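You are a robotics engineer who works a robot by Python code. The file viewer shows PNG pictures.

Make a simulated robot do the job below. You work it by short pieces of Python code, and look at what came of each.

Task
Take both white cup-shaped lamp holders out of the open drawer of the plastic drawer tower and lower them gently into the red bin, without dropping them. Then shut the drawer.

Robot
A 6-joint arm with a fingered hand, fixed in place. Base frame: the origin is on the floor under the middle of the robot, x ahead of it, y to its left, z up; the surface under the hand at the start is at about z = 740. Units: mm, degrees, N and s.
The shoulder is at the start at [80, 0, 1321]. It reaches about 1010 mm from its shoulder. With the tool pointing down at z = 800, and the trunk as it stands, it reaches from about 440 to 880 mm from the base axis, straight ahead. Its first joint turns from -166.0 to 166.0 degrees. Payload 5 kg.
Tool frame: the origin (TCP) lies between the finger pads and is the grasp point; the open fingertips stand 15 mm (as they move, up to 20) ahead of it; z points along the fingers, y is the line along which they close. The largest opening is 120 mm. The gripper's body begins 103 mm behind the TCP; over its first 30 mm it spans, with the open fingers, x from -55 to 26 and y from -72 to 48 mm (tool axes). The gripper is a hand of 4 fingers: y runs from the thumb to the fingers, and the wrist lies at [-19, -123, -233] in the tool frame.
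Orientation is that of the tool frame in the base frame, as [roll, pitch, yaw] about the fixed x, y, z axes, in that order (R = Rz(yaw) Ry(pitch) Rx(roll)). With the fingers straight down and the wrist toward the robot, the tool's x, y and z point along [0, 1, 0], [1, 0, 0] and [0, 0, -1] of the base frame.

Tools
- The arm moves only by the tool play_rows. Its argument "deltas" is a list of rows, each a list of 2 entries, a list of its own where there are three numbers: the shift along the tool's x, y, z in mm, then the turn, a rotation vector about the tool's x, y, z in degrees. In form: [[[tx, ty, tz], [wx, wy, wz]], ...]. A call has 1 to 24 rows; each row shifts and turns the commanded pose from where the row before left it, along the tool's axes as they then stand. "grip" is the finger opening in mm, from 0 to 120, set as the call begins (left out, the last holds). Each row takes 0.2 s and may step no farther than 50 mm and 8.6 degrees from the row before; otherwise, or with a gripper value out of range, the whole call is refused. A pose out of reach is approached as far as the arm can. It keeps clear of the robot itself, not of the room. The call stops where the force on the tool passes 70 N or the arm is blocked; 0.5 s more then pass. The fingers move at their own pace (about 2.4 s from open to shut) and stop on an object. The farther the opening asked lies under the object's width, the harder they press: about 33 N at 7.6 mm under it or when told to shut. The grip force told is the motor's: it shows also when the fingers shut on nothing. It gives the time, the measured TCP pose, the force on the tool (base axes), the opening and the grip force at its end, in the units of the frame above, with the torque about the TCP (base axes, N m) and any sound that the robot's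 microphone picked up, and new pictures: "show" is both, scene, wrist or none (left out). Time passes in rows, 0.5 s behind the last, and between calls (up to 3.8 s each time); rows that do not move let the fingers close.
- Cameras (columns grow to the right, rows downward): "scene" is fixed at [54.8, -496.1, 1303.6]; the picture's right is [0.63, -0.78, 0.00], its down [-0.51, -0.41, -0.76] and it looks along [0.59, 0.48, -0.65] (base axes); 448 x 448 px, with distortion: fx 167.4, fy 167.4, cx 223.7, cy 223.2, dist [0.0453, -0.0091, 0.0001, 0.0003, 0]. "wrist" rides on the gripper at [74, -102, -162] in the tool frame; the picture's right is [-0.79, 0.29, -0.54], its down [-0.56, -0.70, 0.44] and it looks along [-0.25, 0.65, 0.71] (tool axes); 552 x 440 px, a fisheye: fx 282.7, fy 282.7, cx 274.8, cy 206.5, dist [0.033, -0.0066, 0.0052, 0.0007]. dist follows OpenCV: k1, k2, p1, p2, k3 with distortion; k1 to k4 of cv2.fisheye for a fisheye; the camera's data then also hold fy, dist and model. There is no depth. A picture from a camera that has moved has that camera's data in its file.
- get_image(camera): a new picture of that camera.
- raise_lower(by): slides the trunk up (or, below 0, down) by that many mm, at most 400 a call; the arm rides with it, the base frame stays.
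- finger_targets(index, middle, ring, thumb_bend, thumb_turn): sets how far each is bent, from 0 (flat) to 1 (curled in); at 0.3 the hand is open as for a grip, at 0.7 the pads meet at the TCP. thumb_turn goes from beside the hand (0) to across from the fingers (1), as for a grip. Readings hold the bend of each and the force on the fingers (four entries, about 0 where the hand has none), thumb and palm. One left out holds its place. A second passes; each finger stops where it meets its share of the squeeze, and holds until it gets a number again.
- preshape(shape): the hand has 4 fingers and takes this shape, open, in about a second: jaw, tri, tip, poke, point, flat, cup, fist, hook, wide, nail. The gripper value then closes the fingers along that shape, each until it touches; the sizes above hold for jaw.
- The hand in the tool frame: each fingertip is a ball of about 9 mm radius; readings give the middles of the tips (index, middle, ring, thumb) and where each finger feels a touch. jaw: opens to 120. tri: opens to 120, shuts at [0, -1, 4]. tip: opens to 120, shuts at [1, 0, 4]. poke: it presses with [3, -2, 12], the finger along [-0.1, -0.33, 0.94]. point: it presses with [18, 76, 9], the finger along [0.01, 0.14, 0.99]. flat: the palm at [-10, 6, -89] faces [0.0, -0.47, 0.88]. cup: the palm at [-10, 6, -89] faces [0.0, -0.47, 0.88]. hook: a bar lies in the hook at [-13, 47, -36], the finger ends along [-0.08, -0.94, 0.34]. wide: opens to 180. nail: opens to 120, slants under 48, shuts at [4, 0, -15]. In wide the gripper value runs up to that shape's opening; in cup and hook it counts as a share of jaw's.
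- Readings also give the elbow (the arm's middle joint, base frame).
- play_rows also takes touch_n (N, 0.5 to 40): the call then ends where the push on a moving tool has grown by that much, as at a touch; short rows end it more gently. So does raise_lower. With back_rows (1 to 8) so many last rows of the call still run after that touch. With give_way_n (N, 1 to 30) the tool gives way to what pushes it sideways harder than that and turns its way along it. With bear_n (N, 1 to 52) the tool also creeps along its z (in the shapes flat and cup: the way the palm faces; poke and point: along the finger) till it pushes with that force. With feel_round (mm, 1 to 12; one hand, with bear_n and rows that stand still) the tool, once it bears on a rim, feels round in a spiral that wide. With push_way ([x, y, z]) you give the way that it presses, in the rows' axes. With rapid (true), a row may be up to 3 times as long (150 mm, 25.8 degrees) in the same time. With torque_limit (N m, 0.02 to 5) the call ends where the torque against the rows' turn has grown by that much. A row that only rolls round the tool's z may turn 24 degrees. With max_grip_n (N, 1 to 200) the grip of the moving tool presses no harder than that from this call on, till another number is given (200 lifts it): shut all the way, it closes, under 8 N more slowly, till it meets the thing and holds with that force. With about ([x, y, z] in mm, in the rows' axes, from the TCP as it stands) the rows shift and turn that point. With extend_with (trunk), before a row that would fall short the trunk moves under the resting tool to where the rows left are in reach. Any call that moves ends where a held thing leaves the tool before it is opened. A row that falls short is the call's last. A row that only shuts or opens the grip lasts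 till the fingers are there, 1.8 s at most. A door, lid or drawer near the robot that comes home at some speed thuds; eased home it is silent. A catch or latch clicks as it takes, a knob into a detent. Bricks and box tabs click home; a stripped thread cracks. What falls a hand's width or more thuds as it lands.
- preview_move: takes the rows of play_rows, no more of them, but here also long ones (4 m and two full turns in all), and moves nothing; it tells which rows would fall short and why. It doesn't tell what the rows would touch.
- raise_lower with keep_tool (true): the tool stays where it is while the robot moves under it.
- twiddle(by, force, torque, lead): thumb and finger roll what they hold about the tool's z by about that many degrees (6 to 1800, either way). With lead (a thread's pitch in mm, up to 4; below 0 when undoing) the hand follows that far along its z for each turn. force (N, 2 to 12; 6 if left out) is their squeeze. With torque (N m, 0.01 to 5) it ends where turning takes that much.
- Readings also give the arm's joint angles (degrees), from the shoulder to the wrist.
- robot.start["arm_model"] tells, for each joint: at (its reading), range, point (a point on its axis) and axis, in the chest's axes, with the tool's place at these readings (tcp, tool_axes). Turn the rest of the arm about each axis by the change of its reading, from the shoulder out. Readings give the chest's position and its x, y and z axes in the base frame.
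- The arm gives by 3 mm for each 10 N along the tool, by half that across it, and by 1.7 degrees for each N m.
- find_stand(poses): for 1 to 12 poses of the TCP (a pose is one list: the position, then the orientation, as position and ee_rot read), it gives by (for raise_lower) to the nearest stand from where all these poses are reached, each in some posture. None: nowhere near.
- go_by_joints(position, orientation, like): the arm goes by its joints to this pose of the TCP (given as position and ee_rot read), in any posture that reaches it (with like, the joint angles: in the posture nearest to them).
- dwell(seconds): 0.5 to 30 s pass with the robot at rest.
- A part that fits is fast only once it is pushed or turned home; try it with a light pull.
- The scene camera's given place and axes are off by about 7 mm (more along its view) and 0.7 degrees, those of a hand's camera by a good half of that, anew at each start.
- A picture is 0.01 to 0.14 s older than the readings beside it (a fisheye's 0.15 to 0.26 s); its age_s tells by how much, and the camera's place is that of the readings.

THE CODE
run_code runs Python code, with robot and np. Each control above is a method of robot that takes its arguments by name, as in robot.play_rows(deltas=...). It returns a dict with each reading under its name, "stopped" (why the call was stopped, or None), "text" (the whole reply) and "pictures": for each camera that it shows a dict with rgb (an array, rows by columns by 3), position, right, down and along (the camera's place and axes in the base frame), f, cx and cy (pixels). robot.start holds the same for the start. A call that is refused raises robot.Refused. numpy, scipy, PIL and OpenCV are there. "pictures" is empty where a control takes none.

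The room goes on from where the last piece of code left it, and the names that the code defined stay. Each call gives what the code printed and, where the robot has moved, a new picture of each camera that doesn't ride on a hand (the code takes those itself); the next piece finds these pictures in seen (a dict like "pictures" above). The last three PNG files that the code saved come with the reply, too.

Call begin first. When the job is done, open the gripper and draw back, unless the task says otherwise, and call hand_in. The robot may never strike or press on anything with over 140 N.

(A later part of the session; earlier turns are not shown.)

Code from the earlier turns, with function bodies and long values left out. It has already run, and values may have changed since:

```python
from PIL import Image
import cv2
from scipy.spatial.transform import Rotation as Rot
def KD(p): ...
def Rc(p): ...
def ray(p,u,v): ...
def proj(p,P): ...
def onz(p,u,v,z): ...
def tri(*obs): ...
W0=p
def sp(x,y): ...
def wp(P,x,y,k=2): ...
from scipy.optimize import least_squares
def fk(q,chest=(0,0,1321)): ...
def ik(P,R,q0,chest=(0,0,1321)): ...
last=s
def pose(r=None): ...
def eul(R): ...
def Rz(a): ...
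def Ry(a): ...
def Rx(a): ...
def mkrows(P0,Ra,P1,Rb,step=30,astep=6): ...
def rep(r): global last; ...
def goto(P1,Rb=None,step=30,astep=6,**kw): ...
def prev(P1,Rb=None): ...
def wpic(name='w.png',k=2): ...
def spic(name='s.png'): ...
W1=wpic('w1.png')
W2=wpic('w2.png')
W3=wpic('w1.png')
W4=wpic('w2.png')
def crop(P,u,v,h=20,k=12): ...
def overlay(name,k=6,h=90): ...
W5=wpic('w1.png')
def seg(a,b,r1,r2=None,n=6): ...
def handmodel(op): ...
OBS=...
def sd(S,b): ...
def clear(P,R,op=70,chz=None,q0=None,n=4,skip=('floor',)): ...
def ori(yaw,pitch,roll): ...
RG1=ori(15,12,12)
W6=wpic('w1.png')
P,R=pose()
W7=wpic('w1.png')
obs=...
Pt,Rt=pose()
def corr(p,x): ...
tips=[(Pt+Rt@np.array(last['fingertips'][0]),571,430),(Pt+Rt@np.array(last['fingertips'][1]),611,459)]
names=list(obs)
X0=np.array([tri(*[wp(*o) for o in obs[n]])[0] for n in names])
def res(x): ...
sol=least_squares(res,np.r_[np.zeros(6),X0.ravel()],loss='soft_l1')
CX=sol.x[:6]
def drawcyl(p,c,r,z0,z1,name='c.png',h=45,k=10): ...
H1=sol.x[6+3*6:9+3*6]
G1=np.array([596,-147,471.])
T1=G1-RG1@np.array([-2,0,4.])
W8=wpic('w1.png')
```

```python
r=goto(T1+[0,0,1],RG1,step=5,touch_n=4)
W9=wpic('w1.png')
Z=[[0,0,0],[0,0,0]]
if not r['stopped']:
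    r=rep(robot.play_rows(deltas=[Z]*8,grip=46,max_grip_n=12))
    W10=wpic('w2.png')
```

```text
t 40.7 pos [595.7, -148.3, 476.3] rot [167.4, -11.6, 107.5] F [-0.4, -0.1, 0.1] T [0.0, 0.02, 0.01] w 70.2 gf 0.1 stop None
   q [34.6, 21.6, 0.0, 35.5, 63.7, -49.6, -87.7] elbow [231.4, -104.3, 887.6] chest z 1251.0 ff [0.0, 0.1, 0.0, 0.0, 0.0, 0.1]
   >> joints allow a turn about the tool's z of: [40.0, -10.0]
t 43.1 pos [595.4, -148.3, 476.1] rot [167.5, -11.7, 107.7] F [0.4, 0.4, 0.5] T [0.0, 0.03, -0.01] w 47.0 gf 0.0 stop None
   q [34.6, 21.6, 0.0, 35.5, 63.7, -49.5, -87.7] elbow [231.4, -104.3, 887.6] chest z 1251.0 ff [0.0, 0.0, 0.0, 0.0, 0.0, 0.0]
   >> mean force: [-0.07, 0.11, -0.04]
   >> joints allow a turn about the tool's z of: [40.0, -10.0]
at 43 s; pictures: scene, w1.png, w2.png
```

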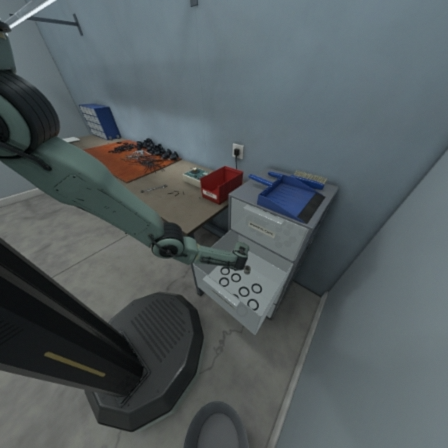

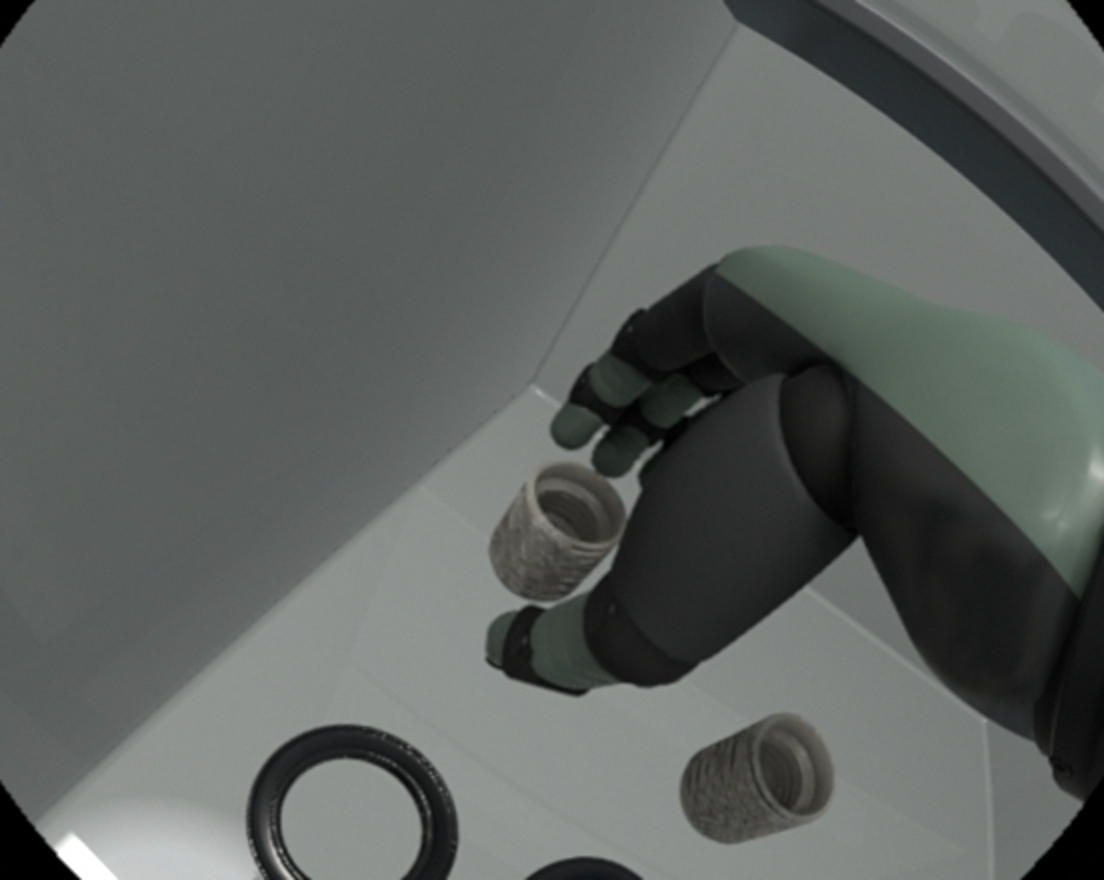

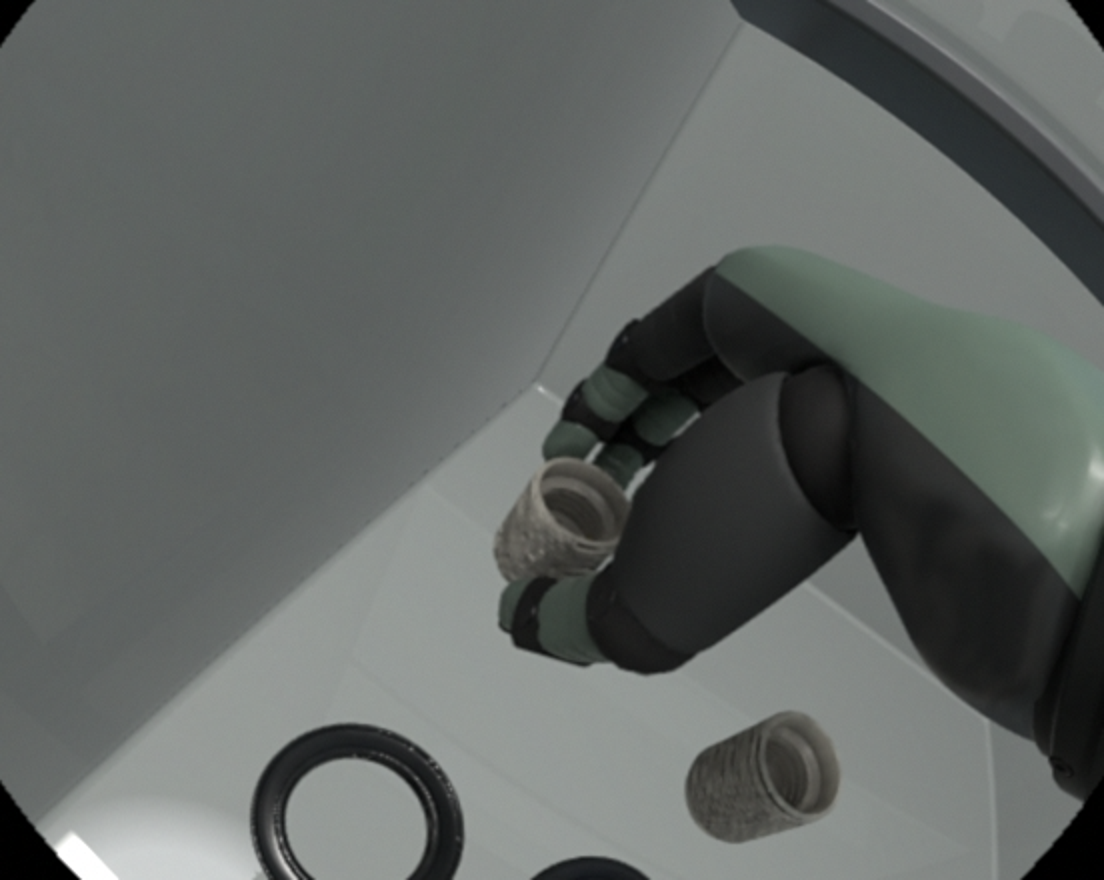

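```python
def cw(p,x,y): return wp(corr(p,CX),x,y)
print('h1',tri(cw(W7,528,492),cw(W8,547,538),cw(W9,574,505),cw(W10,579,502),cw(W3,274,360),cw(W4,321,428)))
print('h2',tri(cw(W8,738,777),cw(W9,794,766),cw(W10,799,763),cw(W3,348,459),cw(W4,431,501),cw(W6,493,701)))
P,R=pose(); top=onz(*cw(W10,579,502),488); print(top, R.T@(top-[0,0,18]-P))
print([P+R@np.array(t) for t in last['fingertips']])
drawcyl(W10,top,19,450,488,h=60,k=8)
```

```text
h1 (array([ 595. , -146.7,  488.6]), array([1.8, 0.6, 1.3, 0.3, 0.3, 0.6]))
h2 (array([ 555.3, -252. ,  489. ]), array([1.3, 0.8, 0.8, 0.5, 1.9, 0.9]))
[ 596.1 -146.8  488. ] [-0.1 -0.3  6.3]
[array([ 624.5, -131.2,  479.7]), array([ 630.2, -152.2,  475.7]), array([ 636.7, -172.7,  475.9]), array([ 564. , -155.7,  466.3])]
at 43 s; pictures: c.png
```

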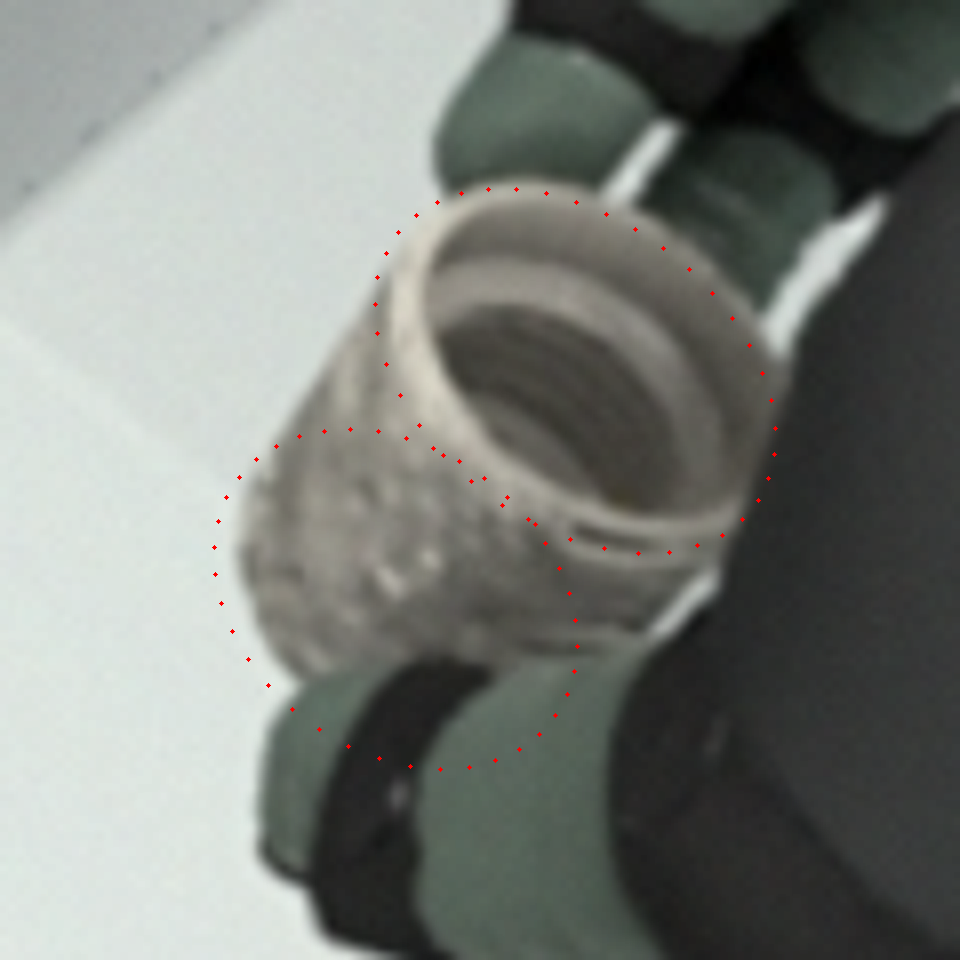

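```python
r=rep(robot.play_rows(deltas=[Z]*8,grip=0,max_grip_n=12)); print(r['fingertips'],r['bend'])
wpic('w1.png')
P,R=pose()
r=goto(P+[-8,-3,20],None,step=5,touch_n=6); print(r['fingertips'],r['bend'])
rep(robot.dwell(seconds=1)); W11=wpic('w2.png')
```

```text
t 45.7 pos [595.4, -148.3, 476.3] rot [167.5, -11.7, 107.7] F [-0.3, 0.1, 1.3] T [-0.02, 0.06, 0.02] w 29.3 gf 12.1 stop None
   q [34.6, 21.6, 0.0, 35.6, 63.6, -49.6, -87.6] elbow [231.5, -105.7, 885.4] chest z 1251.0 ff [6.6, 3.6, 0.1, 0.1, 10.3, 0.1]
   >> mean force: [-0.05, -0.21, 0.45]
   >> touch: [[6.3, 18.1, 2.2], [-11.5, 16.0, 3.7], -, [-0.4, -19.2, 4.8]]
   >> joints allow a turn about the tool's z of: [40.0, -10.0]
[[7.8, 23.7, 5.3], [-15.1, 22.8, 4.6], [-34.9, 17.7, 0.3], [0.1, -25.7, 3.8]] [0.6, 0.6, 0.65, 0.59, 1.0]
t 47.2 pos [588.1, -149.4, 496.4] rot [167.5, -11.7, 107.6] F [0.3, -1.2, -0.1] T [0.01, -0.03, 0.02] w 29.1 gf 12.3 stop None
   q [35.5, 17.2, 0.0, 46.8, 58.7, -53.5, -80.4] elbow [208.7, -92.1, 872.6] chest z 1251.0 ff [6.6, 3.6, 0.0, 0.0, 10.0, 0.0]
   >> touch: [[5.9, 18.8, 3.5], [-10.8, 16.9, 4.0], -, [0.6, -18.8, 5.3]]
   >> joints allow a turn about the tool's z of: [150.0, -20.0]
[[7.8, 23.7, 5.3], [-15.1, 23.4, 5.9], [-34.9, 17.7, 0.3], [0.1, -25.7, 3.8]] [0.6, 0.6, 0.65, 0.59, 1.0]
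t 48.2 pos [588.4, -149.6, 496.4] rot [167.4, -11.7, 107.8] F [-0.3, 0.2, 0.3] T [0.0, -0.01, 0.01] w 29.1 gf 12.4 stop None
   q [35.5, 17.2, 0.0, 46.7, 58.8, -53.5, -80.4] elbow [208.7, -92.1, 872.6] chest z 1251.0 ff [6.5, 4.6, 0.1, 0.1, 10.6, 0.0]
   >> mean force: [0.45, 0.0, -0.01]
   >> touch: [[6.2, 17.8, 3.8], [-10.5, 16.8, 4.1], -, [-0.1, -19.1, 5.6]]
at 48 s; pictures: scene, w1.png, w2.png
```

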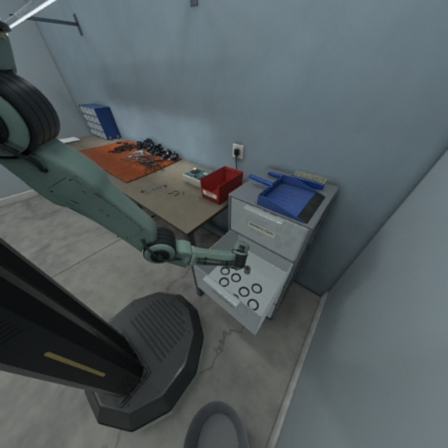

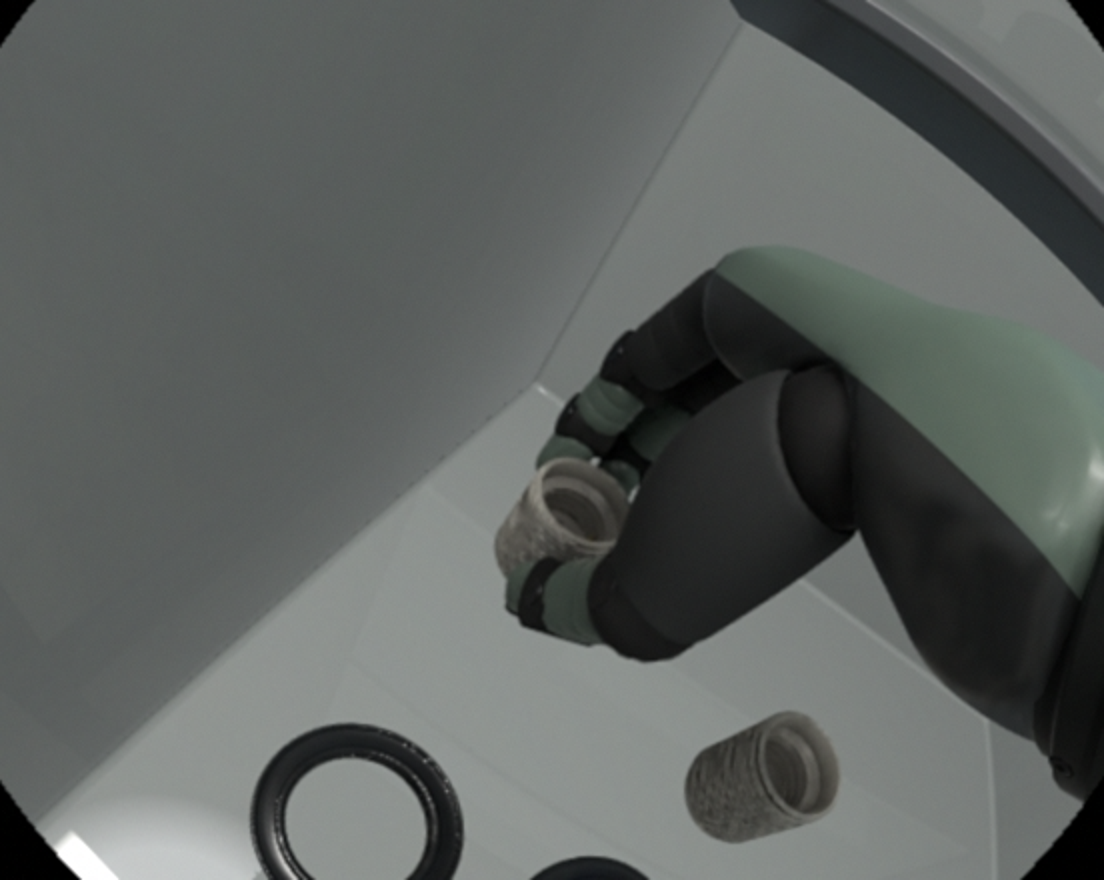

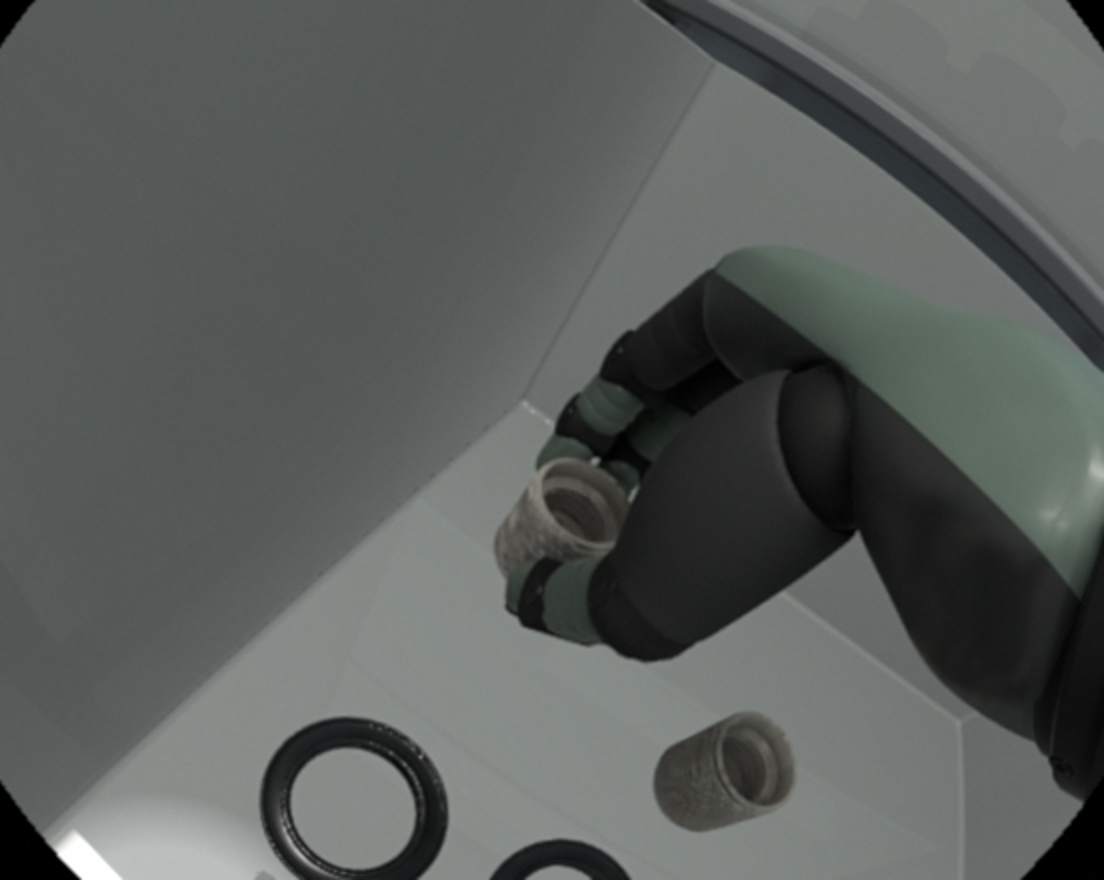

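```python
RH1=pose()[1]
for P in [(550,-160,520),(525,-170,560)]:
    r=goto(P,RG1,step=10,touch_n=8)
    if r['stopped']: break
else:
    goto((495,-188,680),RG1,step=20)
    goto((480,-190,770),RG1,step=20)
    rep(robot.raise_lower(by=190))
    wpic('w1.png')
for n,o in {'binBL':[(W0,521,443),(W1,391,247)],'binBR':[(W1,516,338),(W2,365,38),(W6,572,96)],'FLtop':[(W1,236,421),(W2,108,32),(W6,305,20)],'FRtop':[(W1,409,541),(W2,214,104),(W6,434,80)],'FLbot':[(W1,231,484),(W2,105,142),(W6,275,157)],'FRbot':[(W1,361,567),(W2,196,206),(W6,385,230)]}.items():
    print(n,tri(*[cw(*a) for a in o]))
print(onz(*cw(W1,357,327),743),onz(*cw(W1,455,394),743))
```

```text
t 50.5 pos [549.5, -160.8, 519.4] rot [167.6, -12.1, 107.6] F [0.1, 0.3, 0.0] T [-0.02, 0.02, 0.02] w 29.9 gf 12.0 stop None
   q [39.6, 10.7, 0.0, 60.7, 54.4, -61.1, -75.1] elbow [168.9, -72.9, 858.2] chest z 1251.0 ff [6.6, 4.8, 0.1, 0.0, 10.7, 0.0]
   >> touch: [[5.7, 18.0, 2.9], [-11.2, 17.0, 3.7], -, [-0.6, -18.6, 4.3]]
   >> joints allow a turn about the tool's z of: [180.0, -40.0]
t 53.0 pos [523.7, -169.3, 562.0] rot [168.0, -11.9, 107.4] F [0.2, 0.1, 0.0] T [-0.01, 0.01, -0.03] w 29.6 gf 11.8 stop None
   q [42.6, 6.0, 0.0, 74.6, 50.6, -68.8, -69.0] elbow [136.6, -55.9, 848.2] chest z 1251.0 ff [6.4, 4.1, 0.1, 0.0, 10.3, 0.0]
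   >> touch: [[6.1, 18.5, 2.0], [-10.5, 17.3, 3.2], -, [-0.2, -18.9, 4.9]]
   >> joints allow a turn about the tool's z of: [220.0, -80.0]
t 54.9 pos [492.6, -186.5, 678.4] rot [167.8, -11.4, 107.1] F [-1.0, -0.5, -0.8] T [0.01, -0.01, -0.03] w 28.8 gf 12.2 stop None
   q [47.5, 2.6, 0.0, 98.4, 47.9, -85.4, -56.6] elbow [121.2, -43.3, 845.8] chest z 1251.0 ff [6.2, 4.4, 0.0, 0.1, 10.3, 0.1]
   >> touch: [[6.0, 17.5, 2.3], [-11.4, 16.5, 4.1], -, [-2.0, -19.0, 4.7]]
   >> joints allow a turn about the tool's z of: [140.0, -60.0]
t 56.3 pos [480.7, -191.0, 770.6] rot [167.9, -11.3, 107.7] F [0.6, 0.2, 0.1] T [0.03, -0.01, -0.01] w 28.8 gf 11.6 stop None
   q [49.3, 4.8, 0.0, 111.8, 48.8, -97.3, -46.5] elbow [125.2, -55.3, 846.6] chest z 1251.0 ff [6.2, 4.5, 0.1, 0.1, 10.3, 0.0]
   >> touch: [[6.0, 19.0, 2.7], [-11.2, 17.6, 4.5], -, [-0.8, -18.6, 5.6]]
   >> joints allow a turn about the tool's z of: [110.0, -40.0]
t 59.1 pos [480.8, -193.0, 960.7] rot [167.9, -11.4, 107.7] F [0.6, 0.2, -0.8] T [-0.01, 0.01, 0.01] w 29.8 gf 11.7 stop None
   q [49.4, 4.9, 0.0, 111.6, 48.9, -97.4, -46.5] elbow [126.8, -58.8, 1039.8] chest z 1440.0 ff [6.6, 4.0, 0.0, 0.0, 10.6, 0.1]
   >> touch: [[6.4, 18.4, 2.3], [-11.4, 16.7, 4.6], -, [-0.1, -19.1, 5.5]]
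binBL (array([883.1, 173.7, 865.5]), array([1.2, 1.2]))
binBR (array([884. ,  29.3, 862.1]), array([1. , 0.6, 1.1]))
FLtop (array([656.8, 173.4, 862.5]), array([0.4, 1.4, 1.1]))
FRtop (array([653.2,  28.2, 863.9]), array([1.1, 1.5, 2.4]))
FLbot (array([657.4, 167.8, 740.9]), array([1.1, 2.9, 2.2]))
FRbot (array([660.4,  32.4, 740.3]), array([0.5, 1.3, 1. ]))
[879.1 166.2 743. ] [881.8  36.5 743. ]
at 59 s; pictures: scene, w1.png
```

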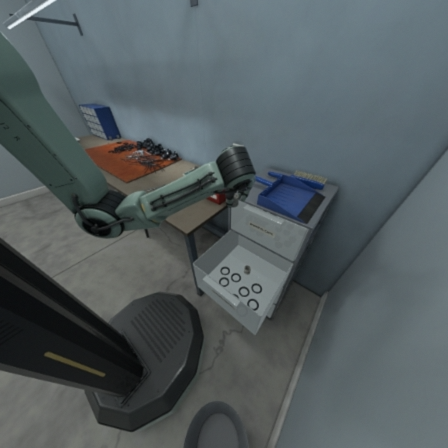

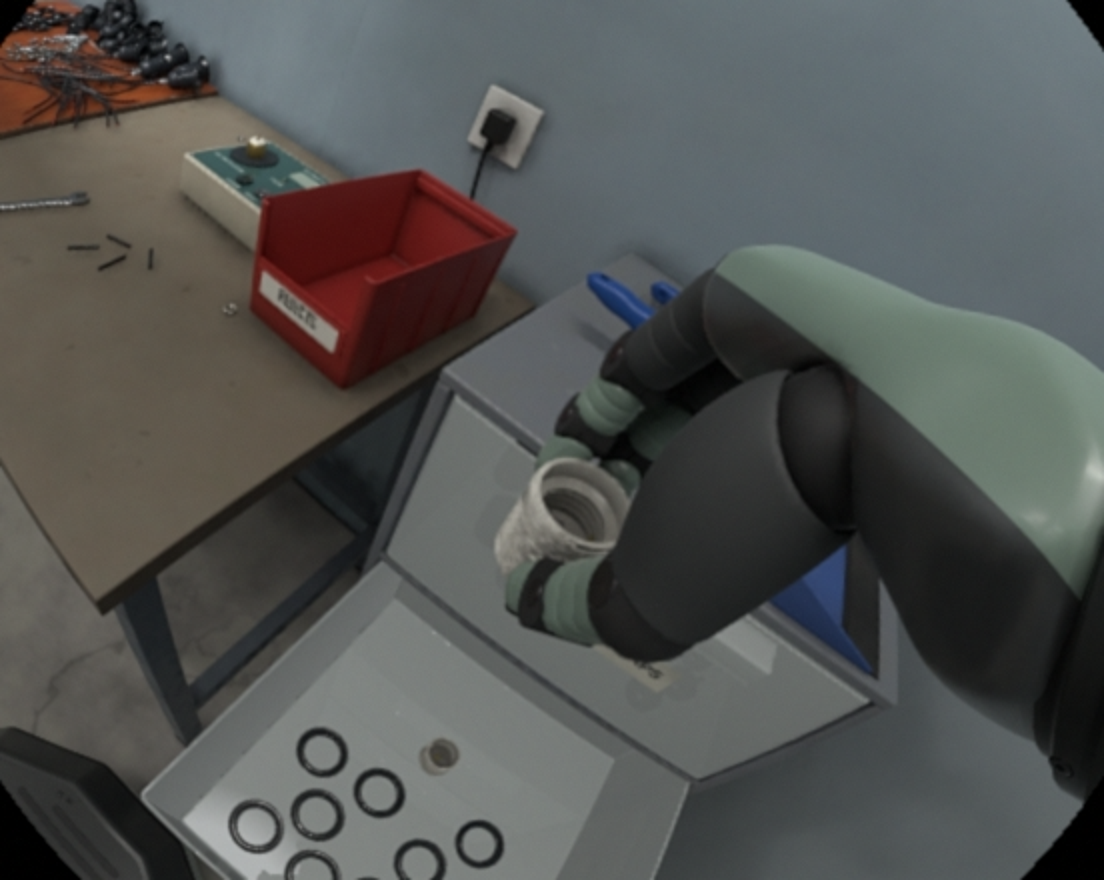

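```python
OBS.update({'binL':([655,167,740],[885,174,864]),'binR':([655,28,740],[885,36,864]),'binB':([879,28,740],[885,174,864]),'binLip':([866,28,850],[885,174,864]),'binF':([650,28,740],[663,174,805]),'bench':([385,0,710],[960,1500,740])})
sk=('floor','bench')
for ypr in [(0,12,12),(0,12,9),(5,12,9),(-5,12,9),(-5,12,12)]:
    R=ori(*ypr)
    for P in [(800,128,769),(800,133,769)]:
        print(ypr,P,clear(np.array(P),R,52,1400,n=4,skip=sk)[:2])
        print('       up',clear(np.array(P)+[-10,0,50],R,52,None,n=2,skip=sk)[0],clear(np.array(P)+[-15,0,100],R,52,None,n=2,skip=sk)[0])
for P in [(735,105,769),(730,100,769)]:
    print(P,clear(np.array(P),ori(0,0,0),52,1400,n=4,skip=sk)[:2])
```

```text
(0, 12, 12) (800, 128, 769) ([(9, 'palm', 'binR'), (16, 'fing', 'binR'), (17, 'fing', 'binLip'), (19, 'fing', 'binB')], array([ -6.2,  28.7,   0. ,  51. ,   9.6, -29.9,   3. ]))
       up [(17, 'fing', 'binLip'), (21, 'fing', 'binL')] [(22, 'fing', 'binL'), (28, 'thumb', 'binL')]
(0, 12, 12) (800, 133, 769) ([(13, 'palm', 'binR'), (16, 'fing', 'binL'), (17, 'fing', 'binLip'), (19, 'fing', 'binB')], array([ -6.8,  28.8,   0. ,  50.8,   8.9, -29.7,   4. ]))
       up [(16, 'fing', 'binL'), (17, 'fing', 'binLip')] [(18, 'fing', 'binL'), (23, 'thumb', 'binL')]
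(0, 12, 9) (800, 128, 769) ([(16, 'palm', 'binR'), (17, 'fing', 'binLip'), (19, 'fing', 'binL'), (20, 'fing', 'binB')], array([ -7.5,  28.6,   0. ,  51.6,   2.9, -30.6,   7.8]))
       up [(18, 'fing', 'binLip'), (20, 'fing', 'binL')] [(23, 'fing', 'binL'), (29, 'thumb', 'binL')]
(0, 12, 9) (800, 133, 769) ([(14, 'fing', 'binL'), (17, 'fing', 'binLip'), (20, 'fing', 'binB'), (20, 'palm', 'binR')], array([ -8. ,  28.8,   0. ,  51.4,   2.2, -30.5,   8.7]))
       up [(15, 'fing', 'binL'), (18, 'fing', 'binLip')] [(18, 'fing', 'binL'), (24, 'thumb', 'binL')]
(5, 12, 9) (800, 128, 769) ([(13, 'palm', 'binR'), (15, 'fing', 'binL'), (16, 'fing', 'binB'), (18, 'fing', 'binLip')], array([ -5.9,  29.4,   0. ,  50.3,  12.7, -30.9,  -4.9]))
       up [(13, 'fing', 'binLip'), (17, 'fing', 'binL')] [(20, 'fing', 'binL'), (31, 'thumb', 'binL')]
(5, 12, 9) (800, 133, 769) ([(10, 'fing', 'binL'), (16, 'fing', 'binB'), (16, 'palm', 'binR'), (18, 'fing', 'binLip')], array([ -6.4,  29.5,   0. ,  50.1,  12. , -30.7,  -3.9]))
       up [(12, 'fing', 'binL'), (13, 'fing', 'binLip')] [(15, 'fing', 'binL'), (26, 'thumb', 'binL')]
(-5, 12, 9) (800, 128, 769) ([(17, 'fing', 'binLip'), (18, 'palm', 'binR'), (20, 'fing', 'binR'), (21, 'fing', 'binB')], array([ -9. ,  28.2,   0. ,  52.4,  -6.8, -31.1,  20.4]))
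       up [(22, 'fing', 'binLip'), (24, 'fing', 'binL')] [(26, 'fing', 'binL'), (26, 'thumb', 'binL')]
(-5, 12, 9) (800, 133, 769) ([(17, 'fing', 'binLip'), (18, 'fing', 'binL'), (21, 'fing', 'binB'), (21, 'thumb', 'binL')], array([ -9.5,  28.4,   0. ,  52.1,  -7.6, -31. ,  21.4]))
       up [(19, 'fing', 'binL'), (21, 'thumb', 'binL')] [(21, 'fing', 'binL'), (21, 'thumb', 'binL')]
(-5, 12, 12) (800, 128, 769) ([(12, 'palm', 'binR'), (15, 'fing', 'binR'), (17, 'fing', 'binLip'), (22, 'fing', 'binB')], array([ -7.8,  27.9,   0. ,  52.2,  -0.6, -29.9,  16.1]))
       up [(21, 'fing', 'binLip'), (22, 'fing', 'binR')] [(25, 'fing', 'binL'), (25, 'thumb', 'binL')]
(-5, 12, 12) (800, 133, 769) ([(17, 'fing', 'binLip'), (17, 'palm', 'binR'), (19, 'fing', 'binL'), (20, 'fing', 'binR')], array([ -8.3,  28.1,   0. ,  52. ,  -1.4, -29.8,  17.1]))
       up [(19, 'fing', 'binL'), (20, 'thumb', 'binL')] [(20, 'thumb', 'binL'), (21, 'fing', 'binL')]
(735, 105, 769) ([(11, 'thumb', 'binF'), (12, 'fing', 'binR'), (13, 'palm', 'binR'), (34, 'fing', 'binL')], array([ -9.1,  23.8,   0. ,  65.8,  -6.9, -53.1,  11.4]))
(730, 100, 769) ([(6, 'thumb', 'binF'), (7, 'fing', 'binR'), (8, 'palm', 'binR'), (39, 'fing', 'binL')], array([ -8.7,  22.8,   0. ,  67.4,  -6.5, -53.7,  10.8]))
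at 59 s; pictures: none, as the robot has not moved
```

```python
RP1=ori(-5,12,12)
goto((580,60,960),ori(5,12,12),step=25)
goto((785,133,925),RP1,step=20)
robot.dwell(seconds=.5); W12=wpic('w1.png'); spic()
pc=corr(W12,CX)
im=np.array(Image.open('w1.png'))
for X in [(883,174,864),(884,29,863),(657,173,863),(653,28,864),(879,166,743),(881,36,743),(800,133,743)]:
    q=(proj(pc,X)[0]+.5)*2; cv2.circle(im,(int(q[0]),int(q[1])),4,(0,255,0),-1)
Image.fromarray(im).save('w1.png')
```

```text
t 61.9 pos [578.5, 61.2, 962.1] rot [167.7, -12.1, 97.8] F [-0.1, 0.6, 0.1] T [0.02, 0.02, -0.05] w 28.8 gf 11.7 stop None
   q [3.9, -2.6, 0.0, 120.3, 17.7, -70.2, -4.9] elbow [100.7, -2.3, 1032.4] chest z 1440.0 ff [6.5, 4.4, 0.1, 0.0, 10.2, 0.0]
   >> touch: [[6.6, 18.4, 3.8], [-10.2, 17.0, 4.1], -, [-0.9, -19.1, 4.7]]
   >> joints allow a turn about the tool's z of: [90.0, -100.0]
t 64.8 pos [784.5, 133.8, 926.0] rot [167.7, -11.8, 87.3] F [0.1, -1.2, 0.1] T [-0.01, -0.02, -0.03] w 29.5 gf 12.2 stop None
   q [-8.8, 23.6, 0.0, 79.2, -1.5, -52.4, 17.1] elbow [275.6, 32.1, 1084.9] chest z 1439.9 ff [7.1, 4.2, 0.0, 0.0, 10.6, 0.0]
   >> touch: [[6.3, 18.3, 4.6], [-11.4, 16.1, 3.7], -, [0.1, -18.6, 4.7]]
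   >> joints allow a turn about the tool's z of: [100.0, -90.0]
at 65 s; pictures: scene, s.png, w1.png
```

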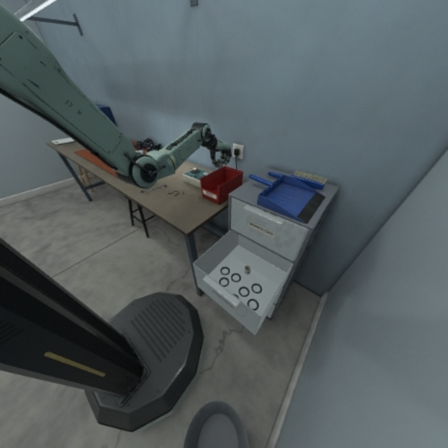

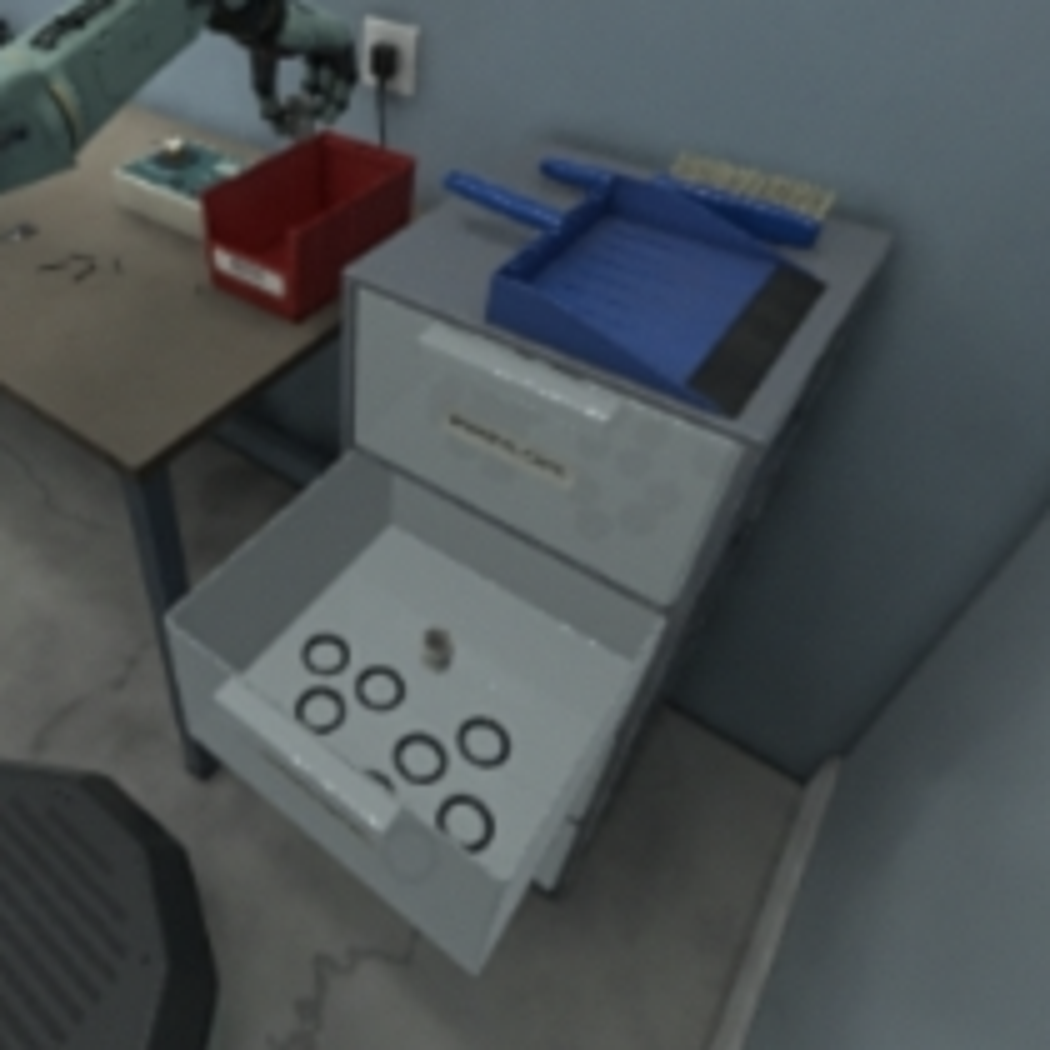

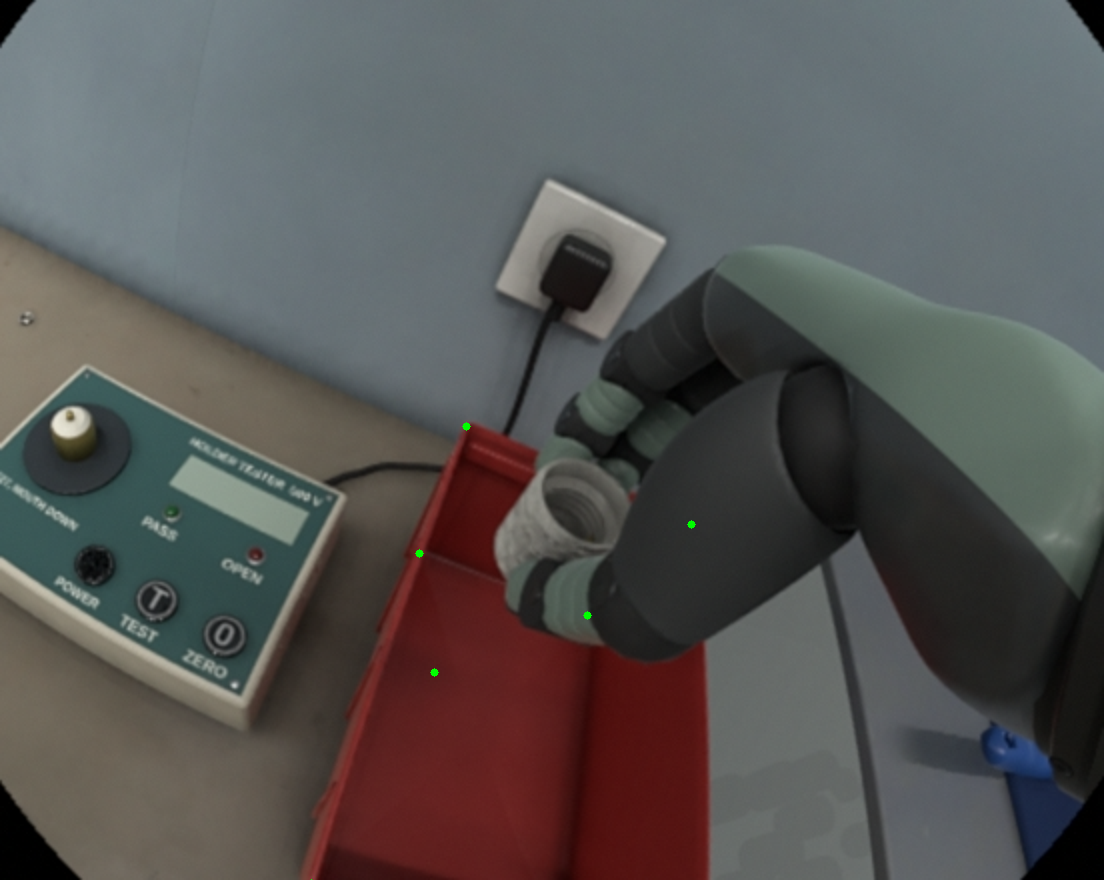

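```python
r=goto((793,131,850),RP1,step=10,touch_n=4)
if not r['stopped']: r=goto((803,133,782),RP1,step=8,touch_n=4)
wpic('w1.png')
if not r['stopped']: r=goto((803,133,760),RP1,step=1.2,touch_n=2)
rep(robot.dwell(seconds=.7)); wpic('w2.png')
```

```text
t 68.8 pos [794.1, 131.5, 849.3] rot [167.4, -11.7, 87.4] F [-0.2, -0.5, -0.6] T [-0.02, 0.0, 0.01] w 29.5 gf 11.7 stop None
   q [-8.3, 25.2, 0.0, 63.7, -1.3, -38.3, 17.0] elbow [287.4, 30.6, 1086.4] chest z 1440.0 ff [7.0, 4.2, 0.1, 0.1, 10.6, 0.0]
   >> touch: [[6.7, 17.6, 4.0], [-11.5, 16.5, 4.1], -, [0.2, -19.1, 4.5]]
   >> joints allow a turn about the tool's z of: [80.0, -70.0]
t 71.9 pos [803.1, 130.8, 783.3] rot [167.9, -11.4, 87.8] F [-0.2, 0.3, -1.0] T [-0.01, 0.03, 0.01] w 29.5 gf 11.8 stop None
   q [-8.1, 30.9, 0.0, 42.7, -1.1, -23.4, 16.3] elbow [318.6, 35.4, 1110.6] chest z 1440.0 ff [7.0, 4.2, 0.0, 0.1, 10.5, 0.0]
   >> touch: [[5.5, 18.1, 4.0], [-10.5, 17.1, 4.0], -, [-0.6, -18.9, 4.8]]
   >> joints allow a turn about the tool's z of: [0.0, 0.0]
t 74.7 pos [802.9, 132.9, 772.2] rot [168.4, -11.8, 87.6] F [-0.4, -0.2, 1.1] T [-0.05, 0.02, 0.01] w 28.4 gf 11.8 stop stopped in row 11: the force on the tool changed by as much as was asked; the commanded pose now lies on the row's line, as far along as the tool got
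   q [-8.1, 32.6, 0.0, 37.7, -0.4, -20.4, 16.1] elbow [329.0, 34.5, 1116.9] chest z 1440.0 ff [6.8, 2.9, 0.0, 0.0, 10.0, 0.1]
   >> touch: [[6.8, 18.0, 3.9], [-11.7, 16.9, 5.2], -, [0.9, -17.4, 5.0]]
   >> joints allow a turn about the tool's z of: [0.0, 0.0]
   >> stopped in row 11: the force on the tool changed by as much as was asked; the commanded pose now lies on the row's line, as far along as the tool got
t 75.3 pos [803.0, 132.9, 772.2] rot [168.3, -11.8, 87.6] F [-0.7, -0.2, 1.0] T [0.02, 0.03, 0.02] w 28.4 gf 12.0 stop None
   q [-8.1, 32.6, 0.0, 37.7, -0.4, -20.4, 16.1] elbow [329.0, 34.5, 1116.9] chest z 1440.0 ff [6.7, 2.8, 0.0, 0.1, 10.2, 0.1]
   >> mean force: [-0.27, -0.36, 0.93]
   >> touch: [[6.8, 19.3, 3.6], [-10.7, 17.1, 5.5], -, [1.8, -18.5, 4.5]]
at 75 s; pictures: scene, w1.png, w2.png
```

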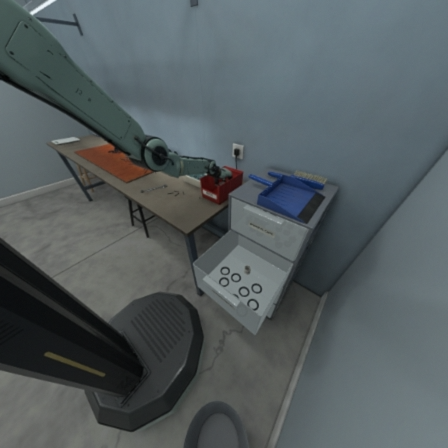

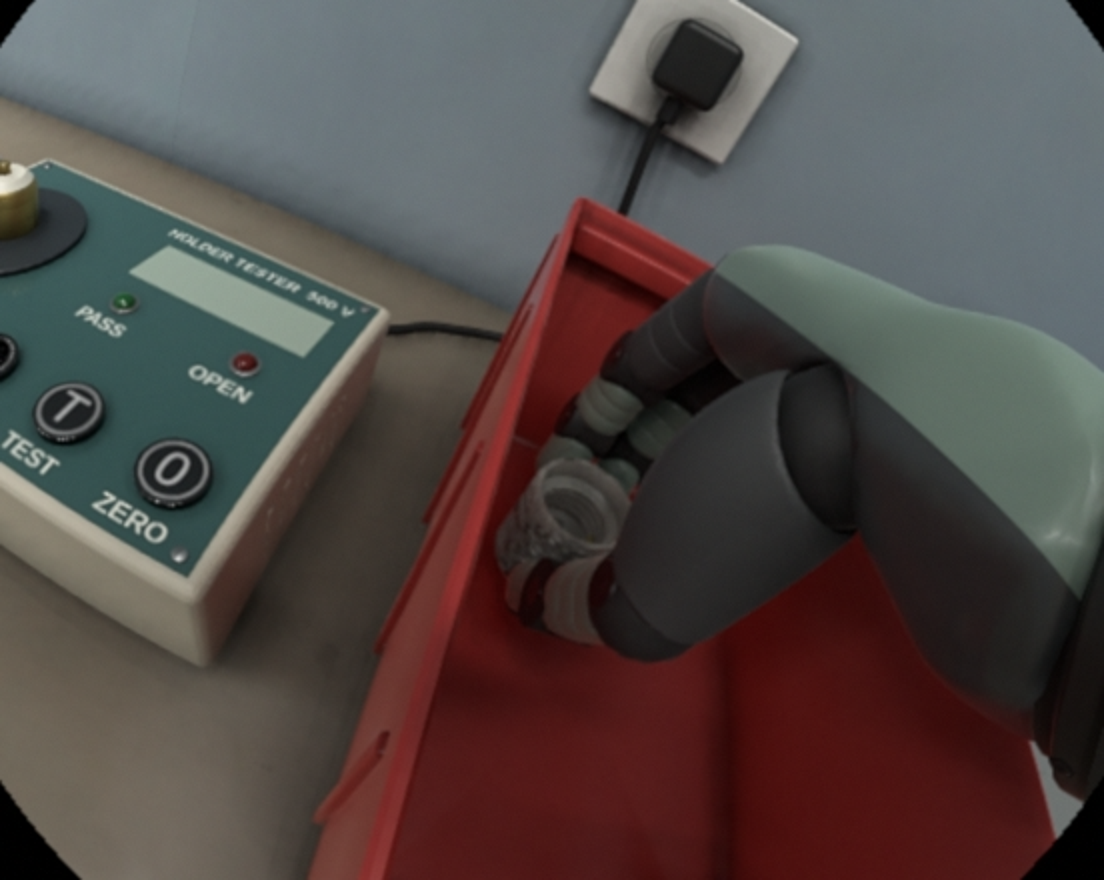

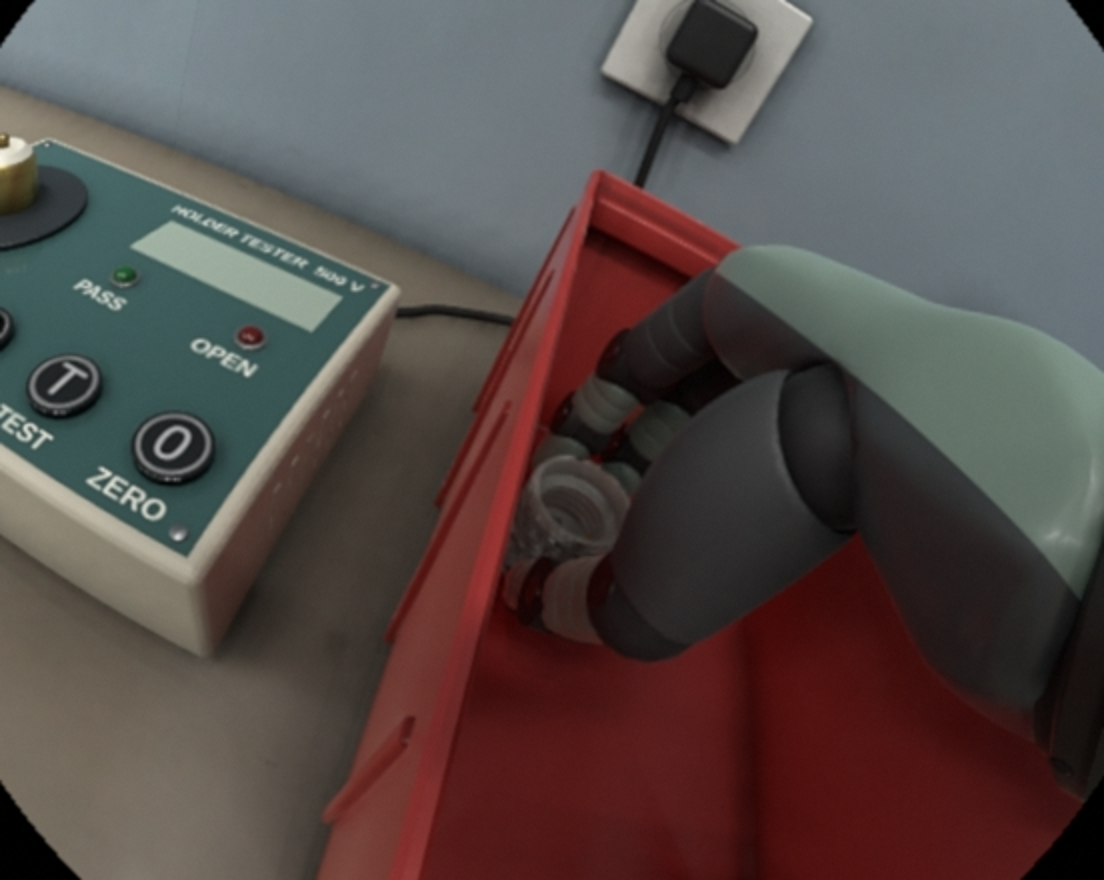

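```python
r=rep(robot.play_rows(deltas=[Z]*6,grip=52))
wpic('w1.png')
r=goto((799,130,815),RP1,step=6,touch_n=4)
if not r['stopped']: r=goto((785,125,925),RP1,step=15,touch_n=6)
robot.dwell(seconds=.5); W13=wpic('w2.png')
```

```text
t 78.0 pos [803.0, 133.0, 771.9] rot [168.2, -11.9, 87.7] F [0.0, -0.2, 0.9] T [0.02, 0.01, 0.01] w 52.0 gf 0.1 stop None
   q [-8.1, 32.6, 0.0, 37.6, -0.4, -20.3, 16.1] elbow [329.0, 34.5, 1116.9] chest z 1440.0 ff [0.1, 0.0, 0.0, 0.0, 0.0, 0.0]
   >> mean force: [0.0, 0.01, 0.29]
   >> joints allow a turn about the tool's z of: [0.0, 0.0]
t 80.2 pos [798.5, 129.6, 814.7] rot [167.7, -11.8, 87.4] F [-0.5, 0.7, -0.3] T [-0.01, -0.03, 0.01] w 52.0 gf 0.1 stop None
   q [-8.0, 27.2, 0.0, 54.6, -0.9, -31.4, 16.6] elbow [299.6, 33.0, 1095.7] chest z 1440.0 ff [0.0, 0.0, 0.1, 0.0, 0.0, 0.0]
   >> joints allow a turn about the tool's z of: [60.0, -50.0]
t 85.2 pos [785.8, 124.8, 926.9] rot [167.7, -11.8, 87.5] F [0.3, 0.6, 0.1] T [-0.03, 0.01, -0.01] w 52.0 gf 0.0 stop None
   q [-7.7, 23.5, 0.0, 79.4, -0.3, -52.5, 15.8] elbow [276.9, 23.6, 1083.7] chest z 1440.0 ff [0.0, 0.0, 0.0, 0.0, 0.0, 0.1]
   >> joints allow a turn about the tool's z of: [100.0, -90.0]
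at 86 s; pictures: scene, w1.png, w2.png
```

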